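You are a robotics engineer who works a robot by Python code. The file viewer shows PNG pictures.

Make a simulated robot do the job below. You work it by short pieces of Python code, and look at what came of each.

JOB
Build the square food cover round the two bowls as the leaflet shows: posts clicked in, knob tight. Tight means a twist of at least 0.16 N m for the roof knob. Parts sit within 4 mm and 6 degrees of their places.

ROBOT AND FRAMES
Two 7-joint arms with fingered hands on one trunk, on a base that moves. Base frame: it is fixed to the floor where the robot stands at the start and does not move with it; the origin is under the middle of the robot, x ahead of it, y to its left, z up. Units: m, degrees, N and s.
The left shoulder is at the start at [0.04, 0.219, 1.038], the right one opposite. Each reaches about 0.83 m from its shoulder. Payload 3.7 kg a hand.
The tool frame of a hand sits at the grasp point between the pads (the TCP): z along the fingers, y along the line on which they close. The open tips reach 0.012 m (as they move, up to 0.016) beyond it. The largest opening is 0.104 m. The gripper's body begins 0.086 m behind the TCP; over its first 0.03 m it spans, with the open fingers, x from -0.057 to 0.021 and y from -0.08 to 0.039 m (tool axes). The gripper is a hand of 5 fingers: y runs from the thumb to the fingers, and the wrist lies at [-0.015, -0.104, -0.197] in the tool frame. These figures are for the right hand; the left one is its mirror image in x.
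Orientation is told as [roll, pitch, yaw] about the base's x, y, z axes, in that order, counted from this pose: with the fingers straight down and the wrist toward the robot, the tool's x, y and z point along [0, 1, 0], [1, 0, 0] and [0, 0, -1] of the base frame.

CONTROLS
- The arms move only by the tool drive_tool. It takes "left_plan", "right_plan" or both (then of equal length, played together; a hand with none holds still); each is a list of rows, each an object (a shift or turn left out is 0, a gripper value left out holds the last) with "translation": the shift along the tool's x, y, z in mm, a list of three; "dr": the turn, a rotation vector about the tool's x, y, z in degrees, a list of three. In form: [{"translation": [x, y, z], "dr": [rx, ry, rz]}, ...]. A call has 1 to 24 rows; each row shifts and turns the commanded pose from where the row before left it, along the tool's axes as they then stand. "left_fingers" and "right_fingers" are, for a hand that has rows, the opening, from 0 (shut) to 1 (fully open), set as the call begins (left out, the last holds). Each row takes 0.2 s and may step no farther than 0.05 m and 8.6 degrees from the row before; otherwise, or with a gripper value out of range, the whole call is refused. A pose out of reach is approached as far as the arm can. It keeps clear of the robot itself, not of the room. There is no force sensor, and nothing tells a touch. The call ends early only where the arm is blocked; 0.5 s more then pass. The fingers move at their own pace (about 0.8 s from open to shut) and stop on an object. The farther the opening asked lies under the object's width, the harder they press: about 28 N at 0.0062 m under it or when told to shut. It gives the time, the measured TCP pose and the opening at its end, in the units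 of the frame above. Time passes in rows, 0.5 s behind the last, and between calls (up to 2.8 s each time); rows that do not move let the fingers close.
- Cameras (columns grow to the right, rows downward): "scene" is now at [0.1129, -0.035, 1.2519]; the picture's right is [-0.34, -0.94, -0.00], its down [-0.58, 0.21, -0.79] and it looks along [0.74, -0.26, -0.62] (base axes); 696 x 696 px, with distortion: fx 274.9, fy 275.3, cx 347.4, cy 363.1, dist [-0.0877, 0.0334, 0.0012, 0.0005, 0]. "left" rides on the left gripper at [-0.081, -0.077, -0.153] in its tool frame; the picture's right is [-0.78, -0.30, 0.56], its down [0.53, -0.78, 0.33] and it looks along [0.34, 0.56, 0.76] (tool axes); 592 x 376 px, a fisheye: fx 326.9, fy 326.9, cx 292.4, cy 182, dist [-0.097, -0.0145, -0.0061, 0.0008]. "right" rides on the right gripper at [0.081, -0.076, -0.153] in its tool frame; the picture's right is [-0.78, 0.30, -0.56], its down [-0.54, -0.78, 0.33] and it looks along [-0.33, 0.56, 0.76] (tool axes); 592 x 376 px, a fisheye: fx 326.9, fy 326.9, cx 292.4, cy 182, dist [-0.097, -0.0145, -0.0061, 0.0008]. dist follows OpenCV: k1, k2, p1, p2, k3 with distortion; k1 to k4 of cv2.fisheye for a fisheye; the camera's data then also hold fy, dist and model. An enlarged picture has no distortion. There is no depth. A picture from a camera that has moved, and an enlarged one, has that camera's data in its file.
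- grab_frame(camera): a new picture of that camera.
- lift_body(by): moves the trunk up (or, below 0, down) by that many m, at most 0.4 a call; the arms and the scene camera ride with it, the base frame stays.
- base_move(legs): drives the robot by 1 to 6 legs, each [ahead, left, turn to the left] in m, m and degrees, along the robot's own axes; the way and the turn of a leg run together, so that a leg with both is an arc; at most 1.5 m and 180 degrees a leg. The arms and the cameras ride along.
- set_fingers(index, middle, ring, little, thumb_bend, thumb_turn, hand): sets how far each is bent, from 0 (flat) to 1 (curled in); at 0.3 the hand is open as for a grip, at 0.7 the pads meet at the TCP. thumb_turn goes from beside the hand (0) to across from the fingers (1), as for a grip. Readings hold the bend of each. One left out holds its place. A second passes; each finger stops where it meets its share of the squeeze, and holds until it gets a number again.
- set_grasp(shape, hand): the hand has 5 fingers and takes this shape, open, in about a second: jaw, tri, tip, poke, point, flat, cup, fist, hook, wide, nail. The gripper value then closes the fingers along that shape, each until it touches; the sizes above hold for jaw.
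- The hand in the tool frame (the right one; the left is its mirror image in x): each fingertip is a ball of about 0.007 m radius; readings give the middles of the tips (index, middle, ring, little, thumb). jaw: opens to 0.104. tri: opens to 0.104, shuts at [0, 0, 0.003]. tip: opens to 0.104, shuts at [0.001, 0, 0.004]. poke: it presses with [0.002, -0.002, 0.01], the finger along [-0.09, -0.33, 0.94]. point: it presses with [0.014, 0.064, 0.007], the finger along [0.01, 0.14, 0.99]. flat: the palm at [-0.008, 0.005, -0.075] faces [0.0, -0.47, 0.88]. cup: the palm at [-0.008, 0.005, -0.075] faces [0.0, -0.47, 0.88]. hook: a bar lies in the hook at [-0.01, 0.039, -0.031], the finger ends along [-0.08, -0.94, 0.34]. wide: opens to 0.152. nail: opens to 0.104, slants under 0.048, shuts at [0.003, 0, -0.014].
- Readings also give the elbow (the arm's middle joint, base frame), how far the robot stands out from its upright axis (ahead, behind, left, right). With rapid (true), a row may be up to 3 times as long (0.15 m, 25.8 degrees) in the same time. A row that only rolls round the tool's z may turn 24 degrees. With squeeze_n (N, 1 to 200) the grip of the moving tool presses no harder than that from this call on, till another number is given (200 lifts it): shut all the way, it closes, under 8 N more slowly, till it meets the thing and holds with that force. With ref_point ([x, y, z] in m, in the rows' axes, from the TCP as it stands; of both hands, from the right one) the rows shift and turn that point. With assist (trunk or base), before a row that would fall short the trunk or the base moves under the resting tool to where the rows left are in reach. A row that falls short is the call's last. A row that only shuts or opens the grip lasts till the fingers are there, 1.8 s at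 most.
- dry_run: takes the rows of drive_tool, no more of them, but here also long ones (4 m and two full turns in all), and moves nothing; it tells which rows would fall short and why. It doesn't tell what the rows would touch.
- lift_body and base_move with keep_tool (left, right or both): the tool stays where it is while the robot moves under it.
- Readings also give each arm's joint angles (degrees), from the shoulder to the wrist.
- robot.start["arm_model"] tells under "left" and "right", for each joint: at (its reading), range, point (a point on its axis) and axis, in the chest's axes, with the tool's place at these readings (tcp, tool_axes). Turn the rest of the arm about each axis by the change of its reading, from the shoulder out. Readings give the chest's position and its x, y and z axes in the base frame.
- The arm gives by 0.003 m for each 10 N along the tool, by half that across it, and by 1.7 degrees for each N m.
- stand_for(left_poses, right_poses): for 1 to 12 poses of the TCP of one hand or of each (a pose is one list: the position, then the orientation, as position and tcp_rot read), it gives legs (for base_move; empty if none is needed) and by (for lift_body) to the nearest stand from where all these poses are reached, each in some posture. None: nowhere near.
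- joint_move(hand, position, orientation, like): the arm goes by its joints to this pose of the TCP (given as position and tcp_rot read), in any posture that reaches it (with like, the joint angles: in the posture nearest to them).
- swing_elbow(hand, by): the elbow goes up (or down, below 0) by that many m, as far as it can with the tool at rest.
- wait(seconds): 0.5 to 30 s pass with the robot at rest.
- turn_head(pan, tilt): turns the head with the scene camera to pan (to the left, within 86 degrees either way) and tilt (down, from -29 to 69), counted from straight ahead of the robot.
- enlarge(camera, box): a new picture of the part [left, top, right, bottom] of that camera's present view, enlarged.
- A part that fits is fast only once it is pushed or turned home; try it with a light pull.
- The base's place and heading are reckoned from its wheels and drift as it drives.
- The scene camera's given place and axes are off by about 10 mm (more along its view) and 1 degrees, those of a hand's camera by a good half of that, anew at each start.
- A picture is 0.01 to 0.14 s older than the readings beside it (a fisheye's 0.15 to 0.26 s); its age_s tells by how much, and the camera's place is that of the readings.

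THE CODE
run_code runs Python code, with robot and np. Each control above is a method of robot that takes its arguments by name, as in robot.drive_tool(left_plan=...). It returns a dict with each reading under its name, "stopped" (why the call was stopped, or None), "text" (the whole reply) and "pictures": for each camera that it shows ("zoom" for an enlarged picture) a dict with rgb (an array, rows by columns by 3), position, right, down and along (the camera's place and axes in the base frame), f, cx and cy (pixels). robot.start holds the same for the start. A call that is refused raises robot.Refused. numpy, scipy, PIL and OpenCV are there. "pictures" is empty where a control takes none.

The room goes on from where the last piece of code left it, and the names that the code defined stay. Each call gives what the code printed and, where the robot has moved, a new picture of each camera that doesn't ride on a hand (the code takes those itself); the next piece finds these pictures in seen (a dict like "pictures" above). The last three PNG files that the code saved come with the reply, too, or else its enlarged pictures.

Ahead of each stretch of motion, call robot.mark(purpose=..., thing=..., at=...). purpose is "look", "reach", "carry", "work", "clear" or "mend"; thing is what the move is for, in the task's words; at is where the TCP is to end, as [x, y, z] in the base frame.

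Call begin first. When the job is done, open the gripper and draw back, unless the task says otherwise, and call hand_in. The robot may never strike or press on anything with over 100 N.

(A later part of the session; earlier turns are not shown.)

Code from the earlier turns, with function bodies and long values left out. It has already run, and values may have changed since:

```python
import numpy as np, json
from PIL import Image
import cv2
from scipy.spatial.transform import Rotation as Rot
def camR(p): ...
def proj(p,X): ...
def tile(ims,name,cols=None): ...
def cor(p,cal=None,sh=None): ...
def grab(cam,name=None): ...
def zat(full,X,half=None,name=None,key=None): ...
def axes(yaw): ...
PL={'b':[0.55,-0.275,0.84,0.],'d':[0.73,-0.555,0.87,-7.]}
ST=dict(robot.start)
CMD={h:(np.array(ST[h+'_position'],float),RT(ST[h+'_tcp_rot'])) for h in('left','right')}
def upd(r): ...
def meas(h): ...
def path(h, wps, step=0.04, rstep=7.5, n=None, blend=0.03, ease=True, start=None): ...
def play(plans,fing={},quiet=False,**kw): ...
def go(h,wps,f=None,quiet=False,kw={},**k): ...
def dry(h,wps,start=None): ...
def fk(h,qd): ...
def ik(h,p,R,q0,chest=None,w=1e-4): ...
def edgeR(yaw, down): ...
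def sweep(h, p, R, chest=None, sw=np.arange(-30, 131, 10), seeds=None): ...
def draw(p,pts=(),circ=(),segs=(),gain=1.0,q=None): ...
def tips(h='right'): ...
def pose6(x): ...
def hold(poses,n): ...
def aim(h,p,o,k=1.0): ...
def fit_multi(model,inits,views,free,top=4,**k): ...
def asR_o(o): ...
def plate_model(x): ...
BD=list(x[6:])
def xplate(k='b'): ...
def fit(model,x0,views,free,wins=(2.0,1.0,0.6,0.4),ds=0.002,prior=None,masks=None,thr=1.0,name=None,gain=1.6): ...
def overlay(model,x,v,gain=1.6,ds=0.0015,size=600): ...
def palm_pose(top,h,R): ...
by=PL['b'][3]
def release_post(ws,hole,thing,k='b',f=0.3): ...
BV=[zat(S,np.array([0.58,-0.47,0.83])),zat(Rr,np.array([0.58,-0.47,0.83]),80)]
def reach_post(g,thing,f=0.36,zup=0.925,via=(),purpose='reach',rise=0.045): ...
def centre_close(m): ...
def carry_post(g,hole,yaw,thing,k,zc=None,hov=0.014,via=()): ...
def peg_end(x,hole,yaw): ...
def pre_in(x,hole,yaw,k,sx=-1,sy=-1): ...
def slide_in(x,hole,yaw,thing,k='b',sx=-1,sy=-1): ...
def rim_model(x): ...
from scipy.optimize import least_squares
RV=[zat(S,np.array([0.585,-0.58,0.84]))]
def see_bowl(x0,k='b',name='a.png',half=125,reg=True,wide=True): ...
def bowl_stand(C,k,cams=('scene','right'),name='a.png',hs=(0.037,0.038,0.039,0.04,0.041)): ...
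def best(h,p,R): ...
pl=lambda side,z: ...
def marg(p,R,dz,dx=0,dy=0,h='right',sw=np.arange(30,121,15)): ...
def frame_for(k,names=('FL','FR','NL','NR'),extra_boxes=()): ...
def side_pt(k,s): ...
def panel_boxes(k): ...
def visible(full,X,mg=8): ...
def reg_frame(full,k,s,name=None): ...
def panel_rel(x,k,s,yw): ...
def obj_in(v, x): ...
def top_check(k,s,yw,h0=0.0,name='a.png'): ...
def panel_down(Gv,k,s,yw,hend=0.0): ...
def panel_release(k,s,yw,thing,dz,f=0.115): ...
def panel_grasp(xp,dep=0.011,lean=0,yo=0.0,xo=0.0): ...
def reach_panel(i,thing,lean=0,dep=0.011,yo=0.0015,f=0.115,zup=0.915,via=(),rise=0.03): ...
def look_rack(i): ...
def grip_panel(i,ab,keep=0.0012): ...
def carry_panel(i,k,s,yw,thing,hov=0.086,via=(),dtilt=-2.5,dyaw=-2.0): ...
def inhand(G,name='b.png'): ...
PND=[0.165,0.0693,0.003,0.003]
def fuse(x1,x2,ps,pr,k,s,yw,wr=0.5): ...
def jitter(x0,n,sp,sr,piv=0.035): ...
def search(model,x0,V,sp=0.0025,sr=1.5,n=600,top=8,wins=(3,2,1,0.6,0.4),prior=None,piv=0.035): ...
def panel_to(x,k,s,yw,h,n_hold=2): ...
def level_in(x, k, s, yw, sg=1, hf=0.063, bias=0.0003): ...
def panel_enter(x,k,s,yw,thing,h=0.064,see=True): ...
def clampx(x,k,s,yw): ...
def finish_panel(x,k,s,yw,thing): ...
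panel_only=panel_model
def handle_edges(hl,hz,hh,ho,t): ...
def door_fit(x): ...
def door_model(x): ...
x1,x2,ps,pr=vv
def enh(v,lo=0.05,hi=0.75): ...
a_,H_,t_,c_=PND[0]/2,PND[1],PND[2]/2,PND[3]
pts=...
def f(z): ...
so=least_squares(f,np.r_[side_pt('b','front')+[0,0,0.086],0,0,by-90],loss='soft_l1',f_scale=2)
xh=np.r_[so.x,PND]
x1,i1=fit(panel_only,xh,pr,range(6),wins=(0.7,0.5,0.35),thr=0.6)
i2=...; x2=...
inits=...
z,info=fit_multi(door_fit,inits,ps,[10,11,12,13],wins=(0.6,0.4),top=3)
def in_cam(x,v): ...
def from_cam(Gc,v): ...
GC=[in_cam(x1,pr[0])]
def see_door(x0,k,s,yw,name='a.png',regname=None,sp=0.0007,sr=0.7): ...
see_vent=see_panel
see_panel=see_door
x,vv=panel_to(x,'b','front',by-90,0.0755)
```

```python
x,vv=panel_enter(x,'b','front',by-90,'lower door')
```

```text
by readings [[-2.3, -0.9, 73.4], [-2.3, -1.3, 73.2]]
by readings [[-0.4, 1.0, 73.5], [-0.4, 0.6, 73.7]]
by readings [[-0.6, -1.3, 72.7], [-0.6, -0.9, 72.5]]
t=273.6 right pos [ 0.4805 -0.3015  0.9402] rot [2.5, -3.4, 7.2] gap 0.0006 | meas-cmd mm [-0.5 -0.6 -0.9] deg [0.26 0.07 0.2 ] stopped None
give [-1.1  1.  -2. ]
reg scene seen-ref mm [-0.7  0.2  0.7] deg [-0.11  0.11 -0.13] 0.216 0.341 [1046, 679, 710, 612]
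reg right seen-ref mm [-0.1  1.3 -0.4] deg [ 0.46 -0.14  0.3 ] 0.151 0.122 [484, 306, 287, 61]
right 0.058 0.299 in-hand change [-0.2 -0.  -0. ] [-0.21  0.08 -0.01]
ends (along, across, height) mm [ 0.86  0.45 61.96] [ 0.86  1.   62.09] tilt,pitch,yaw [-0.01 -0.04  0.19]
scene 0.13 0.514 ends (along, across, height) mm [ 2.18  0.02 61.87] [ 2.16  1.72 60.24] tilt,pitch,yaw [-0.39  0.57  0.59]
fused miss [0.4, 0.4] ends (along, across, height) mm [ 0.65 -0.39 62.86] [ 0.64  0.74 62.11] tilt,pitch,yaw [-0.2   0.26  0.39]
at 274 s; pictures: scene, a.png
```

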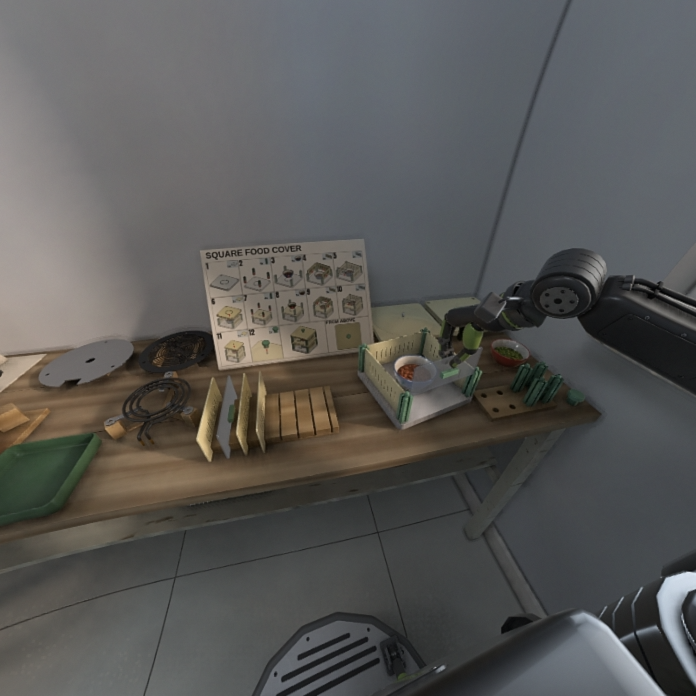

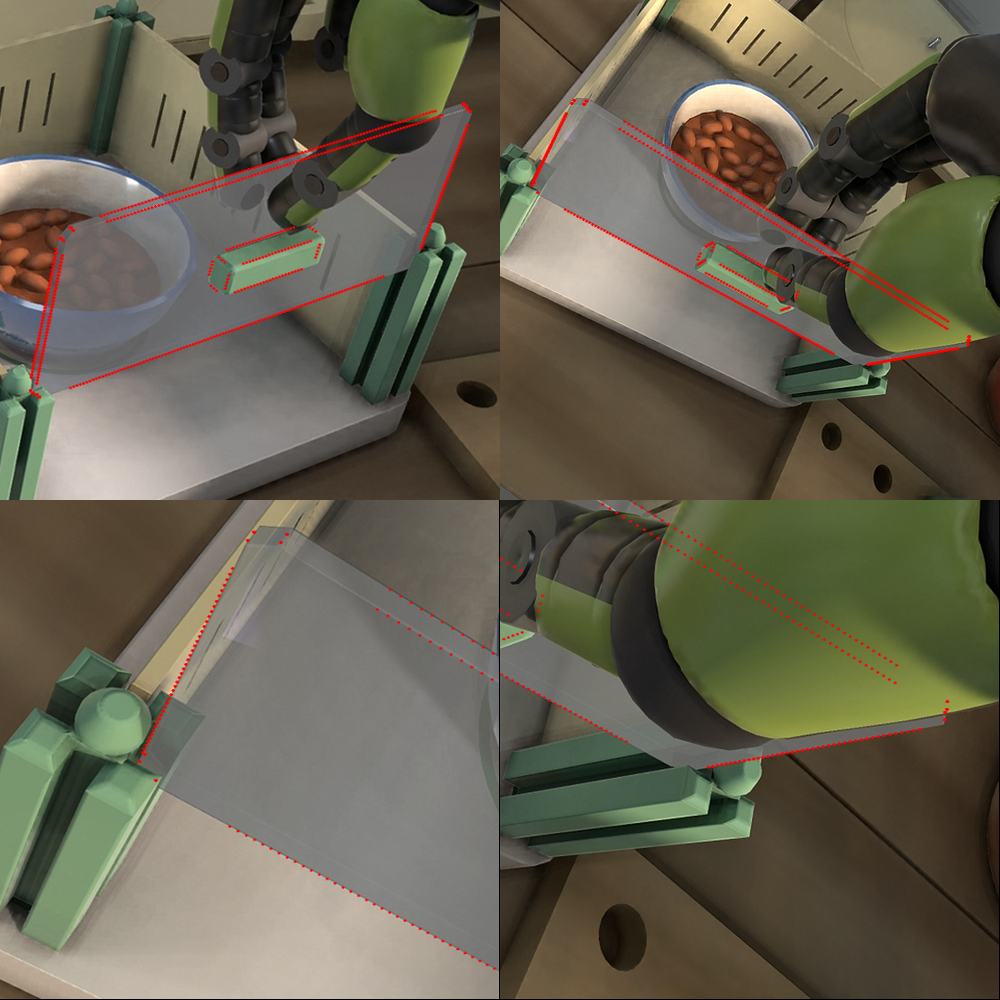

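```python
y=finish_panel(x,'b','front',by-90,'lower door')
```

```text
t=275.9 right pos [ 0.4807 -0.302   0.8784] rot [2.6, -3.4, 6.7] gap 0.0016 | meas-cmd mm [ 0.1 -1.9  0.3] deg [ 0.52  0.25 -0.02] stopped None
give [ 0.6 -1.3  1.2]
reg scene seen-ref mm [-0.6  0.3  0.5] deg [ 0.01 -0.01  0.1 ] 0.2 0.348 [1023, 664, 710, 595]
0.168 0.391 ends (along, across, height) mm [-0.01 -0.19 -0.34] [-0.01  0.01  0.02] tilt,pitch,yaw [-0.01 -0.13  0.07]
t=277.4 right pos [ 0.4802 -0.3029  0.8776] rot [2.6, -3.4, 6.7] gap 0.0123 | meas-cmd mm [-0.4 -2.8 -0.5] deg [ 0.52  0.25 -0.02] stopped None
[0.0089, 0.0132, 0.0037] [-0.009, 0.0134, 0.0045] [-0.0004, -0.0133, 0.0036]
reg scene seen-ref mm [-0.5  0.3  0.5] deg [ 0.   -0.01  0.09] 0.192 0.344 [1030, 655, 706, 593]
0.144 0.405 ends (along, across, height) mm [-0.04 -0.22 -0.59] [-0.04  0.18  0.1 ] tilt,pitch,yaw [ 0.06 -0.24  0.14]
at 277 s; pictures: scene, b.png, a.png
```

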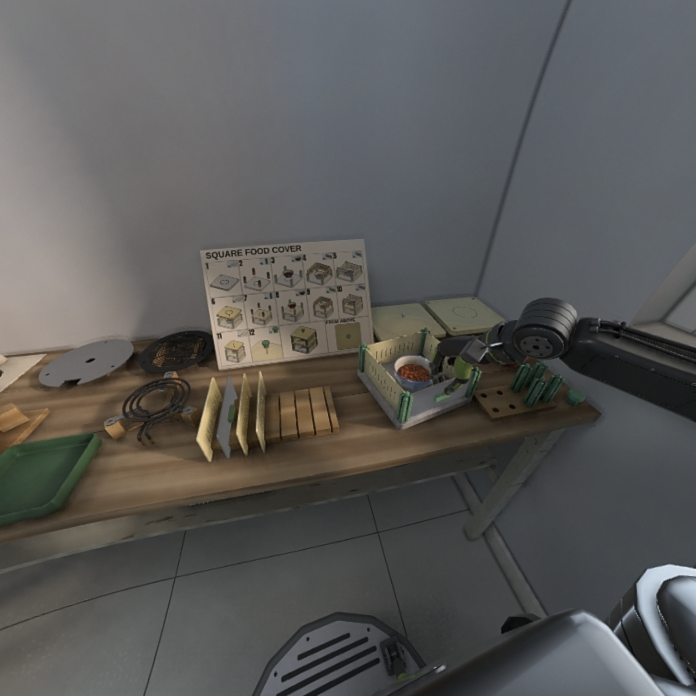

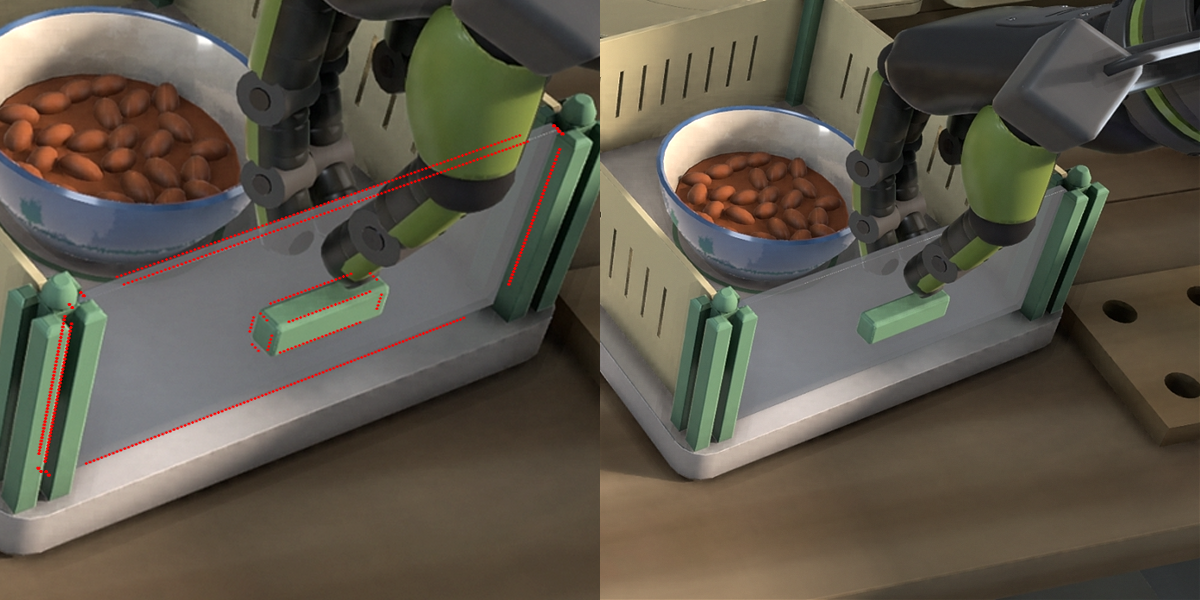

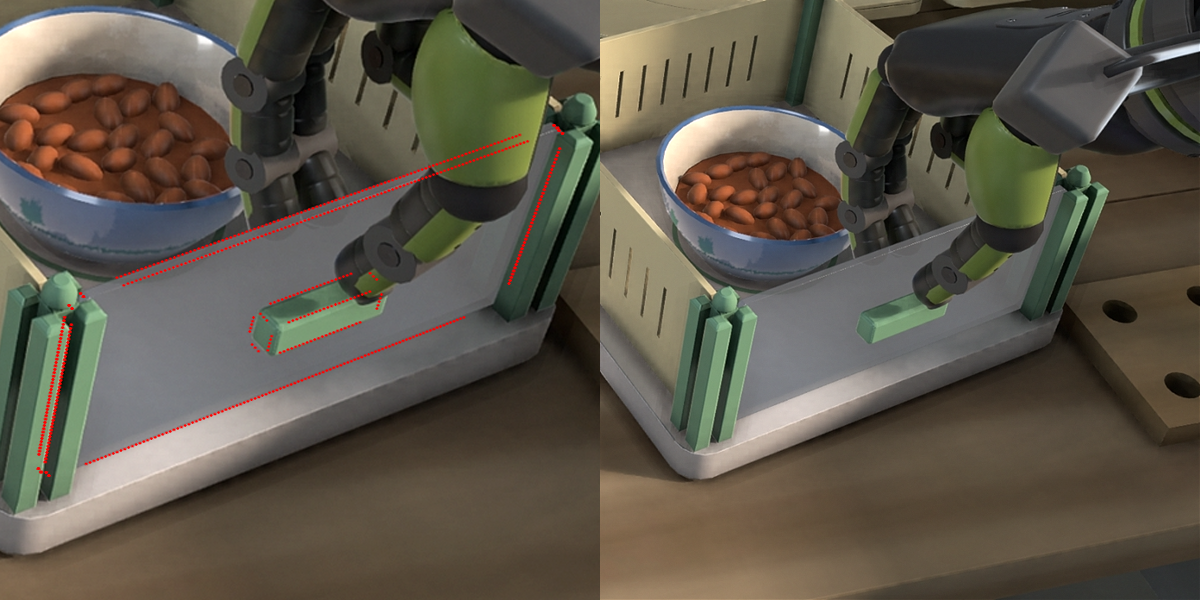

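```python
panel_model=panel_only; see_panel=see_vent
D0=np.array([0.7913,-0.5983,0.8407]); DY=-6.02; exd,eyd=axes(DY); ex,ey=axes(by); C=np.array(PL['b'][:3])
def marg2(p,R,off,sw=np.arange(-15,121,15)):
    d,out=sweep('right',np.array(p),R,np.array(ST['chest position'])+off,sw)
    return f'd={d:.3f} '+' | '.join(br+' '+' '.join(f'{s}:{m:.0f}(j{j})' for s,q,m,j,e in out[br] if m>0) for br in 'BA')
for s,phi in ((0.0,0),(0.035,-22)):
    print('offset',s,'phi',phi)
    p=D0-exd*0.082+eyd*s-[0,0,0.008]
    for a,dz in ((25,0),(-8,0.07)): print(' pick a',a,marg2(p+[0,0,dz],edgeR(DY+phi,a),[0,0,0]))
    p=C-ex*0.082+ey*s+[0,0,0.078]
    for off in ([0,0,0],[0,0,0.1],[0,0,0.19],[-0.07,0,0.1],[-0.13,0,0.0],[-0.13,0,0.08]): print(' place',off,marg2(p,edgeR(by+phi,-6),off))
print(ST['trunk travel left (down, up)'],ST['chest position'])
```

```text
offset 0.0 phi 0
 pick a 25 d=0.619 B  | A 
 pick a -8 d=0.560 B -15:37(j7) 0:30(j7) 15:24(j7) 30:18(j7) 45:13(j7) 60:10(j7) 75:8(j7) 90:10(j7) 105:17(j7) 120:9(j5) | A -15:9(j5) 0:20(j5) 15:30(j5) 30:40(j5) 45:50(j5) 60:53(j4) 75:53(j4) 90:53(j4) 105:38(j3) 120:12(j3)
 place [0, 0, 0] d=0.234 B -15:1(j4) 0:1(j4) 45:1(j4) 60:1(j4) 75:1(j4) 90:1(j4) | A -15:1(j4) 0:1(j4) 15:1(j4) 30:1(j4) 45:1(j4) 60:1(j4) 75:1(j4) 90:1(j4)
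 place [0, 0, 0.1] d=0.276 B -15:9(j2) 0:10(j4) 15:10(j4) 60:10(j4) 75:10(j4) 90:10(j4) 105:10(j4) 120:10(j4) | A -15:9(j2) 0:10(j4) 15:10(j4) 30:10(j4) 45:10(j4) 60:10(j4) 75:1(j5) 120:4(j5)
 place [0, 0, 0.19] d=0.335 B -15:5(j2) 0:15(j2) 15:23(j4) 30:9(j7) 60:14(j7) 75:23(j4) 90:23(j4) 105:23(j4) 120:23(j4) | A -15:5(j2) 0:15(j2) 15:22(j5) 30:20(j5) 45:13(j5) 60:2(j5) 105:11(j5) 120:19(j5)
 place [-0.07, 0, 0.1] d=0.328 B -15:14(j2) 0:18(j7) 15:6(j7) 45:5(j7) 60:21(j7) 75:21(j4) 90:21(j4) 105:21(j4) | A -15:9(j5) 0:12(j5) 15:15(j5) 30:15(j5) 45:14(j5) 60:10(j5) 75:4(j5)
 place [-0.13, 0, 0.0] d=0.348 B -15:21(j7) 0:8(j7) 45:11(j7) 60:23(j7) 75:26(j4) 90:26(j4) 105:17(j3) | A -15:1(j5) 0:8(j5) 15:13(j5) 30:18(j5) 45:21(j5) 60:23(j5) 75:22(j5) 90:19(j5) 105:12(j5)
 place [-0.13, 0, 0.08] d=0.369 B -15:18(j2) 0:14(j7) 15:2(j7) 45:7(j7) 60:22(j7) 75:31(j4) 90:31(j4) 105:31(j4) 120:2(j3) | A -15:4(j5) 0:9(j5) 15:12(j5) 30:14(j5) 45:15(j5) 60:14(j5) 75:10(j5) 90:3(j5)
offset 0.035 phi -22
 pick a 25 d=0.593 B 45:3(j7) 60:6(j7) 75:9(j7) 90:11(j7) 105:11(j7) 120:10(j7) | A 30:11(j5) 45:25(j5) 60:34(j4) 75:34(j4) 90:34(j4) 105:34(j4) 120:22(j3)
 pick a -8 d=0.520 B -15:5(j7) 30:10(j7) 45:20(j7) 60:31(j7) 75:41(j7) 90:52(j7) 105:35(j3) 120:10(j3) | A 30:0(j5) 45:6(j5) 60:12(j5) 75:17(j5) 90:21(j5) 105:23(j5) 120:10(j3)
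 place [0, 0, 0] d=0.206 B  | A 
 place [0, 0, 0.1] d=0.252 B 0:2(j7) 15:5(j4) 30:5(j4) 45:5(j4) 60:5(j4) 75:5(j4) 90:5(j4) 105:5(j4) 120:3(j3) | A 
 place [0, 0, 0.19] d=0.315 B 0:7(j7) 15:18(j4) 30:18(j4) 45:18(j4) 60:18(j4) 75:18(j4) 90:18(j4) 105:18(j4) 120:10(j3) | A 15:3(j5) 30:6(j5) 45:8(j5) 60:8(j5) 75:6(j5) 90:4(j5)
 place [-0.07, 0, 0.1] d=0.310 B 0:3(j7) 15:17(j4) 30:17(j4) 45:17(j4) 60:17(j4) 75:17(j4) 90:17(j4) 105:17(j4) 120:8(j3) | A 
 place [-0.13, 0, 0.0] d=0.333 B 15:13(j7) 30:22(j4) 45:22(j4) 60:22(j4) 75:22(j4) 90:22(j4) 105:22(j4) 120:9(j3) | A -15:1(j5) 75:2(j5) 90:6(j5) 105:9(j5) 120:9(j3)
 place [-0.13, 0, 0.08] d=0.355 B 0:3(j7) 15:17(j7) 30:27(j4) 45:27(j4) 60:27(j4) 75:27(j4) 90:27(j4) 105:27(j4) 120:11(j3) | A 
[-0.273, 0.198] [0.0518, 0.0396, 1.0335]
at 277 s; pictures: none, as the robot has not moved
```

```python
PHI=-19; HEAD=DY+PHI; hx,hy=axes(HEAD)
def deck_tip(depth,z,D=D0,yaw=DY,phi=PHI):
    # fingertip middle, 'depth' inside the near edge, on the line through the plate's centre
    h,_=axes(yaw+phi); return np.r_[(D-h*(0.1-depth)/np.cos(np.radians(phi)))[:2],z]
def tip_pose(P,a,ytip,head=None):
    R=edgeR(HEAD if head is None else head,a); return np.array(P)-R@np.array([0,ytip,0.004]),R
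FO=0.33; YT=0.0245
pre=tip_pose(deck_tip(-0.022,0.835),32,YT); ent=tip_pose(deck_tip(-0.010,0.8135),28,YT); fin=tip_pose(deck_tip(0.012,0.8135),25,YT)
for n,w in (('pre',pre),('ent',ent),('fin',fin)): print(n,w[0],marg2(w[0],w[1],[0,0,0]))
d,out=sweep('right',pre[0],pre[1],sw=np.array([60,75,90,105]))
for r in out['B']: print(r[0],r[1].round(0),r[4])
print(ST['right_joint angles'])
```

```text
pre [ 0.6831 -0.5478  0.8579] d=0.585 B -15:4(j7) 45:0(j7) 60:4(j7) 75:6(j7) 90:7(j7) 105:7(j7) 120:5(j7) | A 15:1(j5) 30:14(j5) 45:28(j5) 60:33(j6) 75:38(j6) 90:39(j4) 105:36(j3) 120:17(j3)
ent [ 0.6931 -0.5525  0.837 ] d=0.583 B -15:4(j7) 45:1(j7) 60:5(j7) 75:7(j7) 90:9(j7) 105:9(j7) 120:7(j7) | A 15:0(j5) 30:14(j5) 45:27(j5) 60:40(j6) 75:41(j4) 90:41(j4) 105:38(j3) 120:18(j3)
fin [ 0.7131 -0.5618  0.8374] d=0.596 B -15:3(j7) 60:1(j7) 75:3(j7) 90:4(j7) 105:4(j7) 120:3(j7) | A 15:0(j5) 30:14(j5) 45:27(j5) 60:32(j4) 75:32(j4) 90:32(j4) 105:32(j4) 120:22(j3)
60 [  77.   48.  -51.   41.   58.  -82. -168.] [ 0.3111 -0.4046  0.9987]
75 [  84.   51.  -71.   41.   71.  -77. -166.] [ 0.3059 -0.4118  1.02  ]
90 [  92.   52.  -91.   41.   85.  -71. -165.] [ 0.3038 -0.4141  1.0428]
105 [ 100.   51. -111.   41.   99.  -66. -165.] [ 0.3048 -0.4112  1.0657]
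[77.7, 87.9, -70.2, 124.2, 74.4, -60.6, 34.5]
at 277 s; pictures: none, as the robot has not moved
```

```python
def mB(p,R,off,sw=np.array([60,75,90,105])):
    d,out=sweep('right',np.array(p),R,np.array(ST['chest position'])+off,sw); return f'd={d:.3f} '+' '.join(f'{s}:{m:.0f}(j{j})' for s,q,m,j,e in out['B'])
for phi in (-19,-23,-27):
    for off in ([0,0,0],[0,0,-0.04],[0.04,0,0]):
        w=tip_pose(deck_tip(0.012,0.8135,phi=phi),25,YT,DY+phi); w2=tip_pose(deck_tip(0.018,0.84,phi=phi),0,0.015,DY+phi)
        print(phi,off,'in',mB(*w,off),'| scooped',mB(*w2,off))
    for off in ([0,0,0.14],[0,0,0.195],[0.04,0,0.195]):
        w=tip_pose(deck_tip(0.018,0.90,C,by,phi),-12,0.015,by+phi); w2=tip_pose(deck_tip(0.018,0.96,C,by,phi),-12,0.015,by+phi); print('    place',off,mB(*w,off),'| hover',mB(*w2,off))
```

```text
-19 [0, 0, 0] in d=0.596 60:1(j7) 75:3(j7) 90:4(j7) 105:4(j7) | scooped d=0.534 60:20(j7) 75:29(j7) 90:38(j7) 105:39(j3)
-19 [0, 0, -0.04] in d=0.596 60:1(j7) 75:3(j7) 90:4(j7) 105:4(j7) | scooped d=0.530 60:20(j7) 75:28(j7) 90:35(j7) 105:33(j3)
-19 [0.04, 0, 0] in d=0.562 60:8(j7) 75:12(j7) 90:14(j7) 105:14(j7) | scooped d=0.502 60:22(j7) 75:32(j7) 90:42(j7) 105:35(j3)
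    place [0, 0, 0.14] d=0.271 60:9(j4) 75:9(j4) 90:9(j4) 105:9(j4) | hover d=0.230 60:0(j4) 75:0(j4) 90:0(j4) 105:0(j4)
    place [0, 0, 0.195] d=0.314 60:18(j4) 75:18(j4) 90:18(j4) 105:18(j4) | hover d=0.267 60:8(j4) 75:8(j4) 90:8(j4) 105:8(j4)
    place [0.04, 0, 0.195] d=0.293 60:13(j4) 75:13(j4) 90:13(j4) 105:13(j4) | hover d=0.242 60:3(j4) 75:3(j4) 90:3(j4) 105:3(j4)
-23 [0, 0, 0] in d=0.593 60:8(j7) 75:10(j7) 90:12(j7) 105:12(j7) | scooped d=0.532 60:28(j7) 75:37(j7) 90:46(j7) 105:39(j3)
-23 [0, 0, -0.04] in d=0.593 60:7(j7) 75:10(j7) 90:11(j7) 105:11(j7) | scooped d=0.527 60:27(j7) 75:35(j7) 90:43(j7) 105:34(j3)
-23 [0.04, 0, 0] in d=0.559 60:14(j7) 75:18(j7) 90:21(j7) 105:22(j7) | scooped d=0.498 60:30(j7) 75:40(j7) 90:50(j7) 105:35(j3)
    place [0, 0, 0.14] d=0.273 60:9(j4) 75:9(j4) 90:9(j4) 105:9(j4) | hover d=0.232 60:1(j4) 75:1(j4) 90:1(j4) 105:1(j4)
    place [0, 0, 0.195] d=0.315 60:18(j4) 75:18(j4) 90:18(j4) 105:18(j4) | hover d=0.269 60:8(j4) 75:8(j4) 90:8(j4) 105:8(j4)
    place [0.04, 0, 0.195] d=0.293 60:14(j4) 75:14(j4) 90:14(j4) 105:14(j4) | hover d=0.243 60:3(j4) 75:3(j4) 90:3(j4) 105:3(j4)
-27 [0, 0, 0] in d=0.591 60:14(j7) 75:17(j7) 90:19(j7) 105:19(j7) | scooped d=0.530 60:34(j7) 75:43(j7) 90:52(j7) 105:39(j3)
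-27 [0, 0, -0.04] in d=0.591 60:13(j7) 75:16(j7) 90:18(j7) 105:18(j7) | scooped d=0.526 60:33(j7) 75:41(j7) 90:50(j7) 105:34(j3)
-27 [0.04, 0, 0] in d=0.557 60:20(j7) 75:24(j7) 90:27(j7) 105:29(j7) | scooped d=0.496 60:36(j7) 75:46(j7) 90:56(j7) 105:35(j3)
    place [0, 0, 0.14] d=0.277 60:10(j4) 75:10(j4) 90:10(j4) 105:10(j4) | hover d=0.237 60:2(j4) 75:2(j4) 90:2(j4) 105:2(j4)
    place [0, 0, 0.195] d=0.319 60:19(j4) 75:19(j4) 90:19(j4) 105:19(j6) | hover d=0.273 60:9(j4) 75:9(j4) 90:9(j4) 105:9(j4)
    place [0.04, 0, 0.195] d=0.296 60:14(j4) 75:14(j4) 90:14(j4) 105:13(j6) | hover d=0.247 60:4(j4) 75:4(j4) 90:4(j4) 105:4(j4)
at 277 s; pictures: none, as the robot has not moved
```

```python
S=grab('scene'); v=zat(S,np.array([0.70,-0.56,0.815]))
def gam(im,lo,hi): return (np.clip((im/255.-lo)/(hi-lo),0,1)**0.8*255).astype(np.uint8)
def lines_under(v,im,D=D0,yaw=DY):
    e1,e2=axes(yaw); im=np.ascontiguousarray(im)
    for ins,col in ((0,(255,0,0)),(0.02,(0,255,0)),(0.04,(0,255,255))):
        for s in np.arange(-0.1,0.101,0.01):
            u=proj(cor(v),np.r_[(D-e1*(0.1-ins)+e2*s)[:2],0.7995]); cv2.circle(im,(int(u[0]),int(u[1])),1,col,-1)
    return im
a=lines_under(BV[1],gam(BV[1]['rgb'],0.05,0.4))[:300,290:]; b=lines_under(RV[0],gam(RV[0]['rgb'],0.05,0.35))[150:400,0:400]; c_=lines_under(v,gam(v['rgb'],0.05,0.35))[220:470,150:550]
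tile([cv2.resize(i,None,fx=2,fy=2,interpolation=cv2.INTER_CUBIC) for i in (a,b,c_)],'a.png',2)
```

```text
at 277 s; pictures: a.png
```

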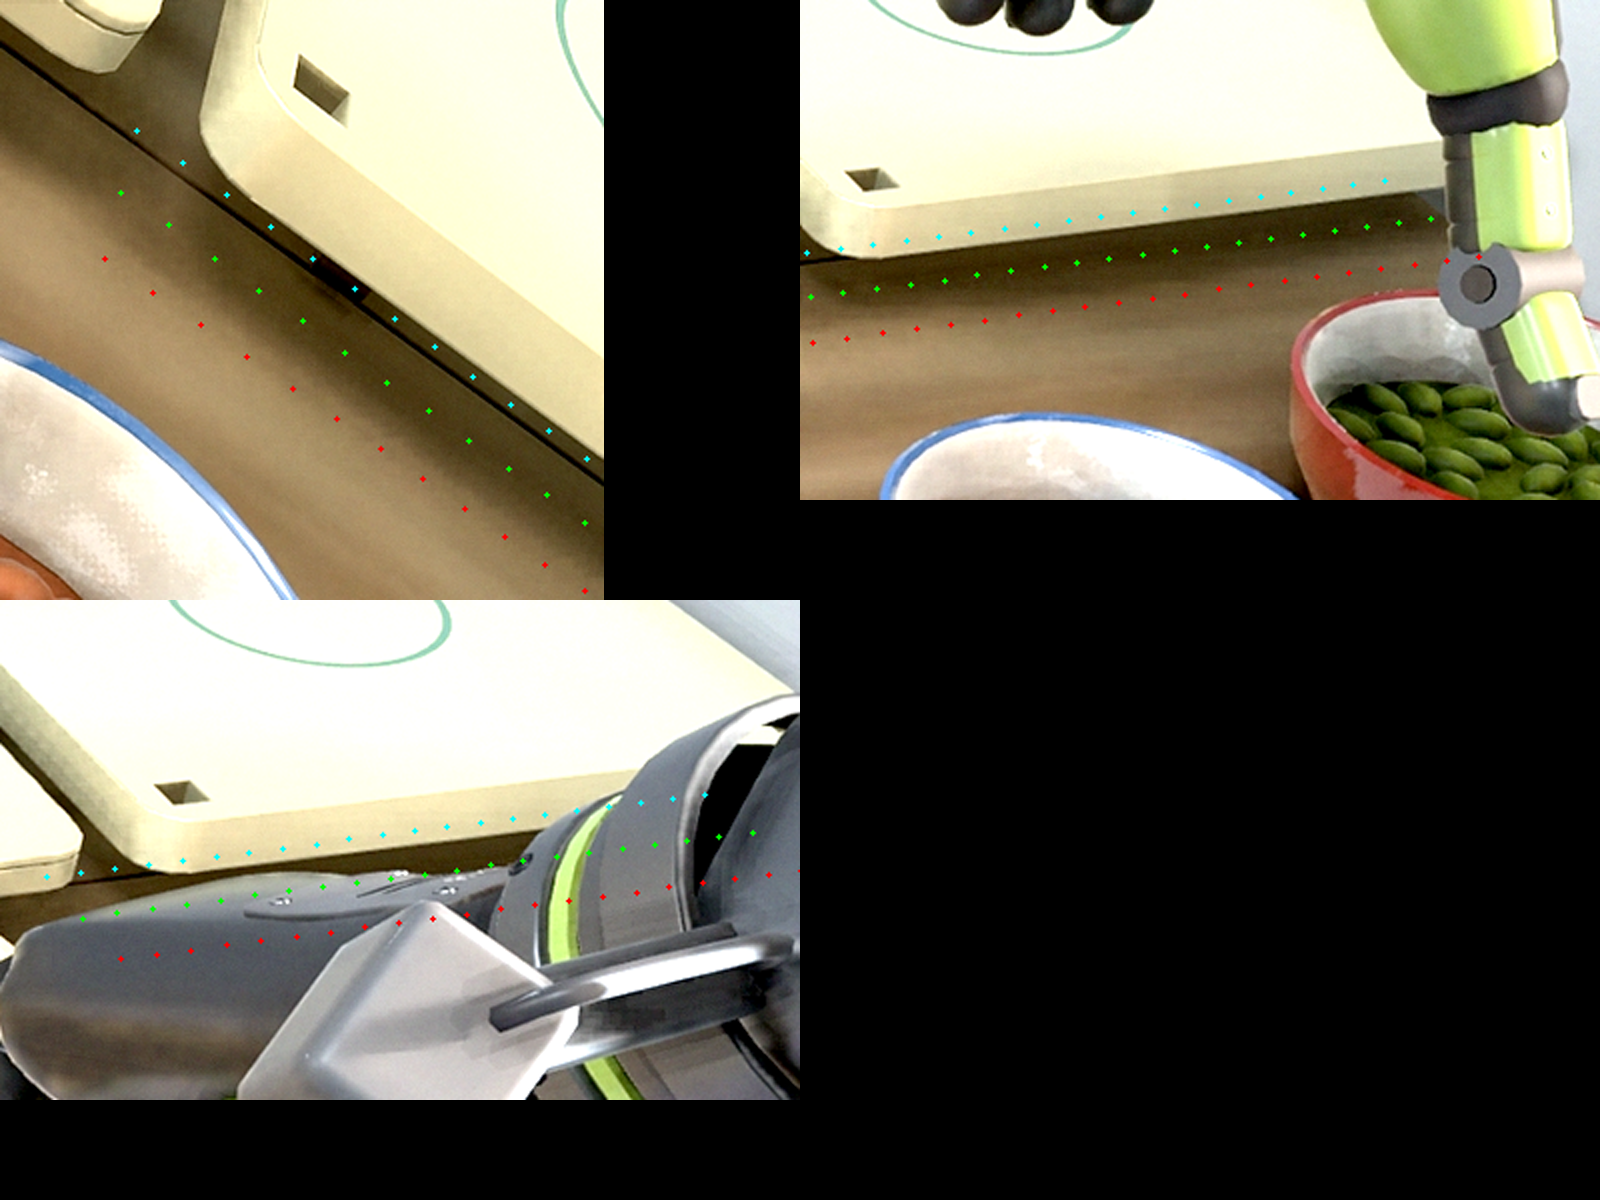

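```python
PHI=-22; HEAD=DY+PHI; hx,hy=axes(HEAD)
def deck_tip(d,z,D=D0,yaw=DY,phi=PHI,s31=0.0115):
    # point on the hand's line (tool x = 0), d inside the near edge
    e1,e2=axes(yaw); s=s31+(0.031-d)*np.tan(np.radians(-phi)); return np.r_[(D-e1*(0.1-d)+e2*s)[:2],z]
def tip_pose(P,a,tip,head=None):
    R=edgeR(HEAD if head is None else head,a); return np.array(P)-R@np.array([0,tip[0],tip[1]]),R
TIP=(0.046,0.006); A0=5
above=tip_pose(deck_tip(-0.03,0.90),A0,TIP); pre=tip_pose(deck_tip(-0.028,0.82),A0,TIP); fin=tip_pose(deck_tip(0.031,0.812),A0,TIP)
for n,w in (('above',above),('pre',pre),('fin',fin)): print(n,w[0],mB(w[0],w[1],[0,0,0]))
HANDP=np.array([[x,y,z] for x in(-0.058,0.024) for y,z in((0.07,0.011),(-0.068,0.011),(0.055,-0.06),(0.039,-0.116),(-0.08,-0.116),(-0.07,-0.05))]+[[0.1,-0.08,-0.16],[0.07,-0.06,-0.135]])
c0,S0_=CMD['right']; start=(c0+[0,0,0.07],S0_); ch=np.array(ST['chest position'])
q0,e,_,_=ik('right',start[0],start[1],np.array(ST['right_joint angles']))
d,out=sweep('right',above[0],above[1],sw=np.array([75])); q1=out['B'][0][1]; print(q0.round(0),q1.round(0))
TR=[]
for t in np.linspace(0,1,11):
    p,R,pts=fk('right',q0+(q1-q0)*t); p=p+ch; P=p+HANDP@R.T; TR.append((p,R)); i=P[:,2].argmin()
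    print(round(t,1),p.round(3),'low',P[i].round(3),'ymin',P[:,1].min().round(3),'wrist',(pts[5]+ch).round(3),'elbow',(pts[3]+ch).round(3))
```

```text
above [ 0.6641 -0.5478  0.9463] d=0.495 60:24(j7) 75:32(j7) 90:38(j7) 105:17(j3)
pre [ 0.666  -0.5488  0.8663] d=0.499 60:26(j7) 75:34(j7) 90:42(j7) 105:30(j3)
fin [ 0.7221 -0.5787  0.8583] d=0.562 60:17(j7) 75:23(j7) 90:28(j7) 105:33(j7)
[ 86.  85. -64. 121.  82. -73.  32.] [  73.   69.  -59.   79.   52.  -64. -140.]
0.0 [ 0.481 -0.3    0.948] low [ 0.421 -0.365  0.931] ymin -0.372 wrist [ 0.367 -0.336  1.138] elbow [ 0.139 -0.492  1.04 ]
0.1 [ 0.502 -0.329  0.947] low [ 0.432 -0.328  0.927] ymin -0.405 wrist [ 0.384 -0.347  1.136] elbow [ 0.148 -0.491  1.039]
0.2 [ 0.524 -0.359  0.947] low [ 0.455 -0.374  0.926] ymin -0.442 wrist [ 0.4   -0.358  1.133] elbow [ 0.156 -0.489  1.036]
0.3 [ 0.545 -0.389  0.948] low [ 0.591 -0.336  0.92 ] ymin -0.472 wrist [ 0.416 -0.369  1.129] elbow [ 0.165 -0.487  1.034]
0.4 [ 0.565 -0.418  0.949] low [ 0.603 -0.366  0.911] ymin -0.496 wrist [ 0.431 -0.38   1.124] elbow [ 0.173 -0.485  1.031]
0.5 [ 0.585 -0.446  0.952] low [ 0.614 -0.399  0.901] ymin -0.512 wrist [ 0.445 -0.391  1.118] elbow [ 0.182 -0.483  1.027]
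0.6 [ 0.604 -0.472  0.954] low [ 0.624 -0.434  0.893] ymin -0.53 wrist [ 0.459 -0.402  1.11 ] elbow [ 0.19  -0.48   1.024]
0.7 [ 0.621 -0.495  0.956] low [ 0.634 -0.47   0.887] ymin -0.553 wrist [ 0.472 -0.414  1.101] elbow [ 0.197 -0.477  1.02 ]
0.8 [ 0.637 -0.516  0.956] low [ 0.642 -0.505  0.882] ymin -0.568 wrist [ 0.484 -0.425  1.091] elbow [ 0.205 -0.474  1.015]
0.9 [ 0.652 -0.533  0.953] low [ 0.65  -0.539  0.878] ymin -0.576 wrist [ 0.495 -0.436  1.08 ] elbow [ 0.212 -0.471  1.011]
1.0 [ 0.664 -0.548  0.946] low [ 0.696 -0.499  0.876] ymin -0.577 wrist [ 0.506 -0.447  1.068] elbow [ 0.22  -0.467  1.006]
at 277 s; pictures: none, as the robot has not moved
```

```python
c0,S0_=CMD['right']; go('right',[(c0+[0,0,0.085],S0_)],step=0.03,kw={'squeeze_n':200})
r=upd(robot.set_fingers(index=0.42,middle=0.42,ring=0.42,little=0.42,thumb_bend=0.92,thumb_turn=1.0,hand='right')); print(ST['right_fingertips'],ST['right_bend'],ST['stopped'])
S=grab('scene'); p=meas('right')[0]; v=zat(S,p+[0,0,0.03],70); tp=tips(); Rr=grab('right')
tile([draw(v,[],[(t,.007) for t in tp],gain=1.6),Rr['rgb']],'a.png')
```

```text
t=278.6 right pos [ 0.4814 -0.3022  0.9642] rot [2.6, -3.4, 6.7] gap 0.0124 | meas-cmd mm [ 0.8 -2.1  1.1] deg [ 0.52  0.25 -0.02] stopped None
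[[0.0068, 0.0434, 0.004], [-0.0115, 0.0432, 0.004], [-0.0271, 0.0045, -0.0276], [-0.0386, 0.0009, -0.0395], [0.0076, 0.0294, -0.0203]] [0.42, 0.42, 0.79, 0.81, 0.9, 1.0] None
at 280 s; pictures: scene, a.png
```

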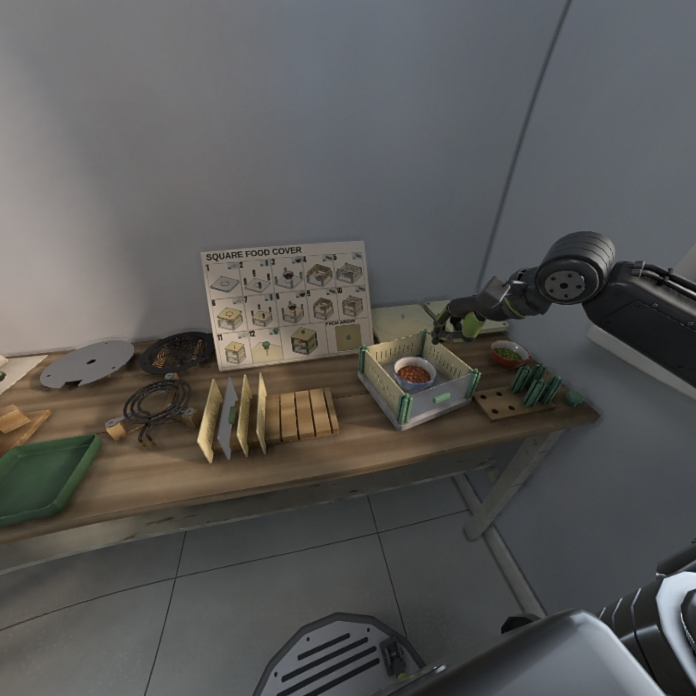

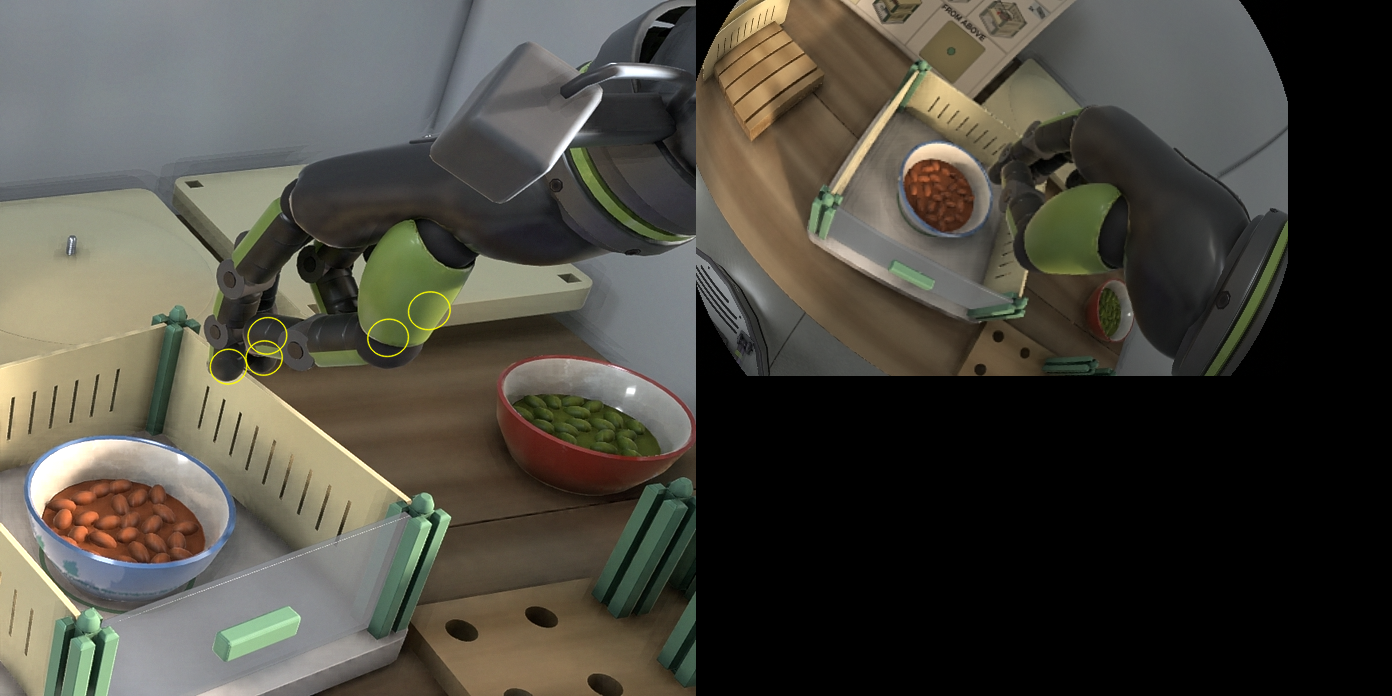

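```python
r=upd(robot.set_fingers(index=0.385,middle=0.41,ring=0.425,little=0.43,thumb_bend=0.66,thumb_turn=1.0,hand='right')); print(ST['right_fingertips'],ST['right_bend'],ST['stopped'])
PHI=-24; HEAD=DY+PHI; hx,hy=axes(HEAD); ROLL=9
def deck_tip(d,z,D=D0,yaw=DY,phi=None,s31=0.012):
    phi=PHI if phi is None else phi; e1,e2=axes(yaw); s=s31+(0.031-d)*np.tan(np.radians(-phi)); return np.r_[(D-e1*(0.1-d)+e2*s)[:2],z]
def hand_R(head,a,roll): return edgeR(head,a)@asR_o([0,0,-roll])
def tip_pose(P,a,tip,head=None,roll=None):
    R=hand_R(HEAD if head is None else head,a,ROLL if roll is None else roll); return np.array(P)-R@np.array([0,tip[0],tip[1]]),R
ft=np.array(ST['right_fingertips']); TIP=(np.interp(0,[ft[1,0],ft[0,0]],[ft[1,1],ft[0,1]]),ft[:2,2].mean()); print(TIP)
above=tip_pose(deck_tip(-0.028,0.90),0,TIP); pre=tip_pose(deck_tip(-0.026,0.822),0,TIP); fin=tip_pose(deck_tip(0.029,0.812),0,TIP)
P=fin[0]+ft@fin[1].T; print('tips at the end (d,s,z)',np.c_[(P-D0)@exd+0.1,(P-D0)@eyd,P[:,2]].round(4))
ch=np.array(ST['chest position']); q0,e,_,_=ik('right',*CMD['right'],np.array(ST['right_joint angles'])); d,out=sweep('right',above[0],above[1],sw=np.array([80])); q1=out['B'][0][1]; print(q1.round(0),mB(*fin,[0,0,0]))
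TR=[]
for t in np.linspace(0,1,11)[1:-1]:
    p,R,pts=fk('right',q0+(q1-q0)*t); p=p+ch+[0,0,0.012*np.sin(np.pi*t)]; Pp=p+HANDP@R.T; TR.append((p,R)); print(round(t,1),Pp[Pp[:,2].argmin()].round(3),end='; ')
r=dry('right',TR+[above,pre,fin])
```

```text
[[0.0053, 0.0476, 0.0042], [-0.0109, 0.0445, 0.0036], [-0.027, 0.0299, -0.0079], [-0.0375, 0.008, -0.0224], [-0.0009, -0.0127, 0.0024]] [0.38, 0.41, 0.57, 0.73, 0.67, 1.0] None
(np.float64(0.0465858024691358), np.float64(0.0039))
tips at the end (d,s,z) [[0.0271 0.0078 0.8118]
 [0.0332 0.0231 0.8124]
 [0.0301 0.0444 0.8243]
 [0.0225 0.0629 0.8442]
 [0.0318 0.0228 0.8704]]
[  75.   68.  -67.   83.   40.  -65. -133.] d=0.552 60:24(j7) 75:32(j7) 90:40(j7) 105:41(j3)
0.1 [ 0.432 -0.328  0.942]; 0.2 [ 0.456 -0.374  0.941]; 0.3 [ 0.593 -0.34   0.932]; 0.4 [ 0.605 -0.371  0.92 ]; 0.5 [ 0.617 -0.405  0.909]; 0.6 [ 0.627 -0.441  0.899]; 0.7 [ 0.636 -0.477  0.891]; 0.8 [ 0.644 -0.512  0.886]; 0.9 [ 0.652 -0.545  0.882]; every row is in reach
right fingertips at the last pose, as now bent (base frame): [[0.72, -0.585, 0.81], [0.729, -0.57, 0.81], [0.727, -0.548, 0.824], [0.722, -0.528, 0.843], [0.727, -0.571, 0.869]]
at 281 s; pictures: scene
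```

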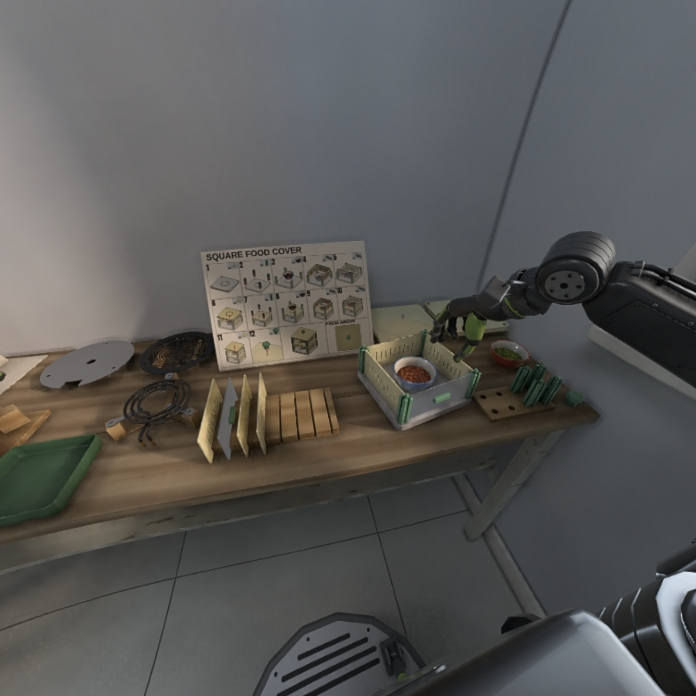

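```python
robot.mark(purpose='reach',thing='deck',at=[float(v) for v in fin[0]])
ps=path('right',TR+[above],step=0.04,rstep=8.2,blend=0.01); print(len(ps)); play({'right':hold(ps,2)})
print(ST['right_fingertips'],ST['right_bend'],ST['right_joint angles'],ST['right_elbow']); Rr=grab('right','a.png')
```

```text
22
t=287.0 right pos [ 0.6701 -0.5408  0.9435] rot [86.7, 81.2, -123.4] gap 0.0468 | meas-cmd mm [ 1.8 -2.2 -2.5] deg [ 0.44  0.33 -0.12] stopped None
[[0.0053, 0.0476, 0.0042], [-0.0109, 0.0445, 0.0036], [-0.0281, 0.0432, -0.0005], [-0.0434, 0.0439, -0.0131], [-0.0009, -0.0127, 0.0024]] [0.38, 0.41, 0.43, 0.43, 0.67, 1.0] [84.9, 68.5, -81.9, 82.7, 43.1, -61.8, -129.8] [0.2277, -0.4649, 1.0347]
at 287 s; pictures: scene, a.png
```

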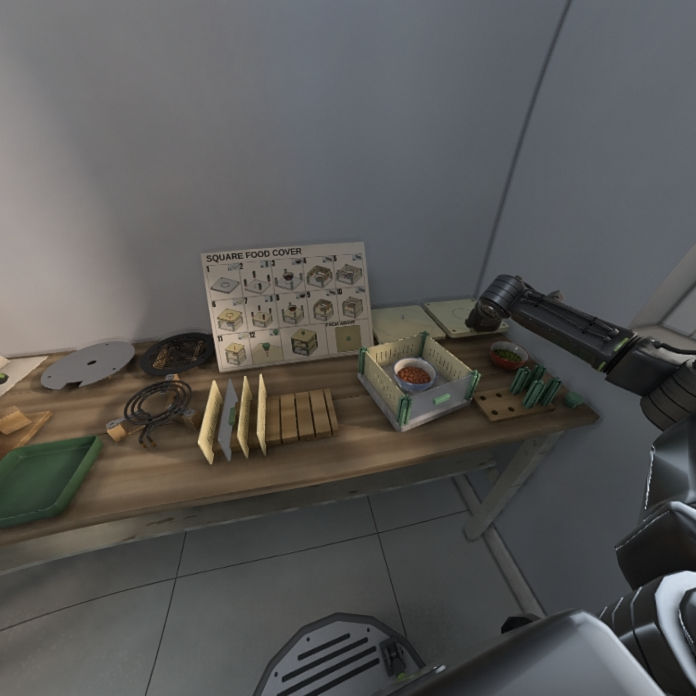

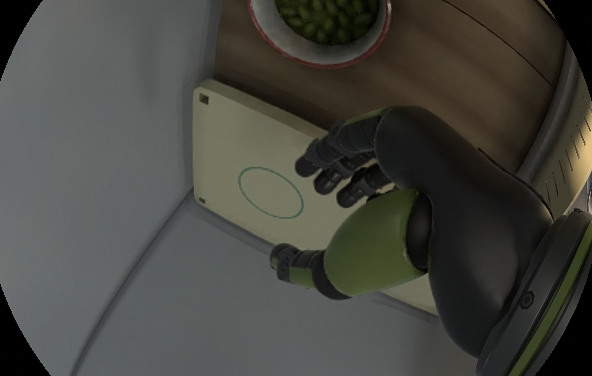

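```python
PL['d']=[0.7913,-0.5983,0.8407,-6.02]
def deck_hand(x0,name='a.png',free=range(6),sp=0.003,sr=0.5,reg=None):
    Rr=grab('right')
    if reg: reg(Rr)
    Ro,t=pose6(x0); Xs=[t+Ro@[a,b,0] for a,b in((-0.07,-0.07),(0.0,0.0),(0.07,-0.07),(0.07,0.07),(-0.07,0.07))]; V=[zat(Rr,X,75) for X in Xs[:3] if visible(Rr,X,0)]
    x,info=fit_multi(plate_model,jitter(np.r_[x0[:6],BD],150,sp,sr,0),V,free,wins=(3,2,1,0.6,0.4),top=4,name=name); print('deck by hand cam',x[:6],((x[:3]-x0[:3])*1e3).round(1),info['med'],info['score']); return x,V
xd,V=deck_hand(xplate('d'))
w=aim('right',*pre,k=0.6); play({'right':hold(path('right',[w],step=0.025),2)})
xd,V=deck_hand(xplate('d'),name='b.png'); P=tips(); print('tips (d,s,z)',np.c_[(P-D0)@exd+0.1,(P-D0)@eyd,P[:,2]].round(4))
Rr=grab('right'); S=grab('scene'); tile([draw(zat(Rr,P[1],90),[],[(t,.007) for t in P],gain=1.7),draw(zat(S,P[1]),[],[(t,.007) for t in P],gain=1.8)],'c.png')
```

```text
deck by hand cam [ 0.7916 -0.5975  0.839   0.4892 -0.1802 -5.8209] [ 0.3  0.8 -1.7] 0.074 0.507
t=288.8 right pos [ 0.6703 -0.5399  0.8682] rot [89.3, 81.1, -120.8] gap 0.0468 | meas-cmd mm [ 1.2 -1.6 -1.3] deg [ 0.4   0.24 -0.16] stopped None
deck by hand cam [ 0.7912 -0.5971  0.8394  0.3578 -0.0142 -5.8296] [-0.1  1.2 -1.3] 0.054 0.571
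tips (d,s,z) [[-0.0278  0.0322  0.822 ]
 [-0.021   0.0478  0.8232]
 [-0.0184  0.0649  0.8212]
 [-0.0238  0.0837  0.8181]
 [-0.0231  0.047   0.8806]]
at 289 s; pictures: scene, a.png, b.png, c.png
```

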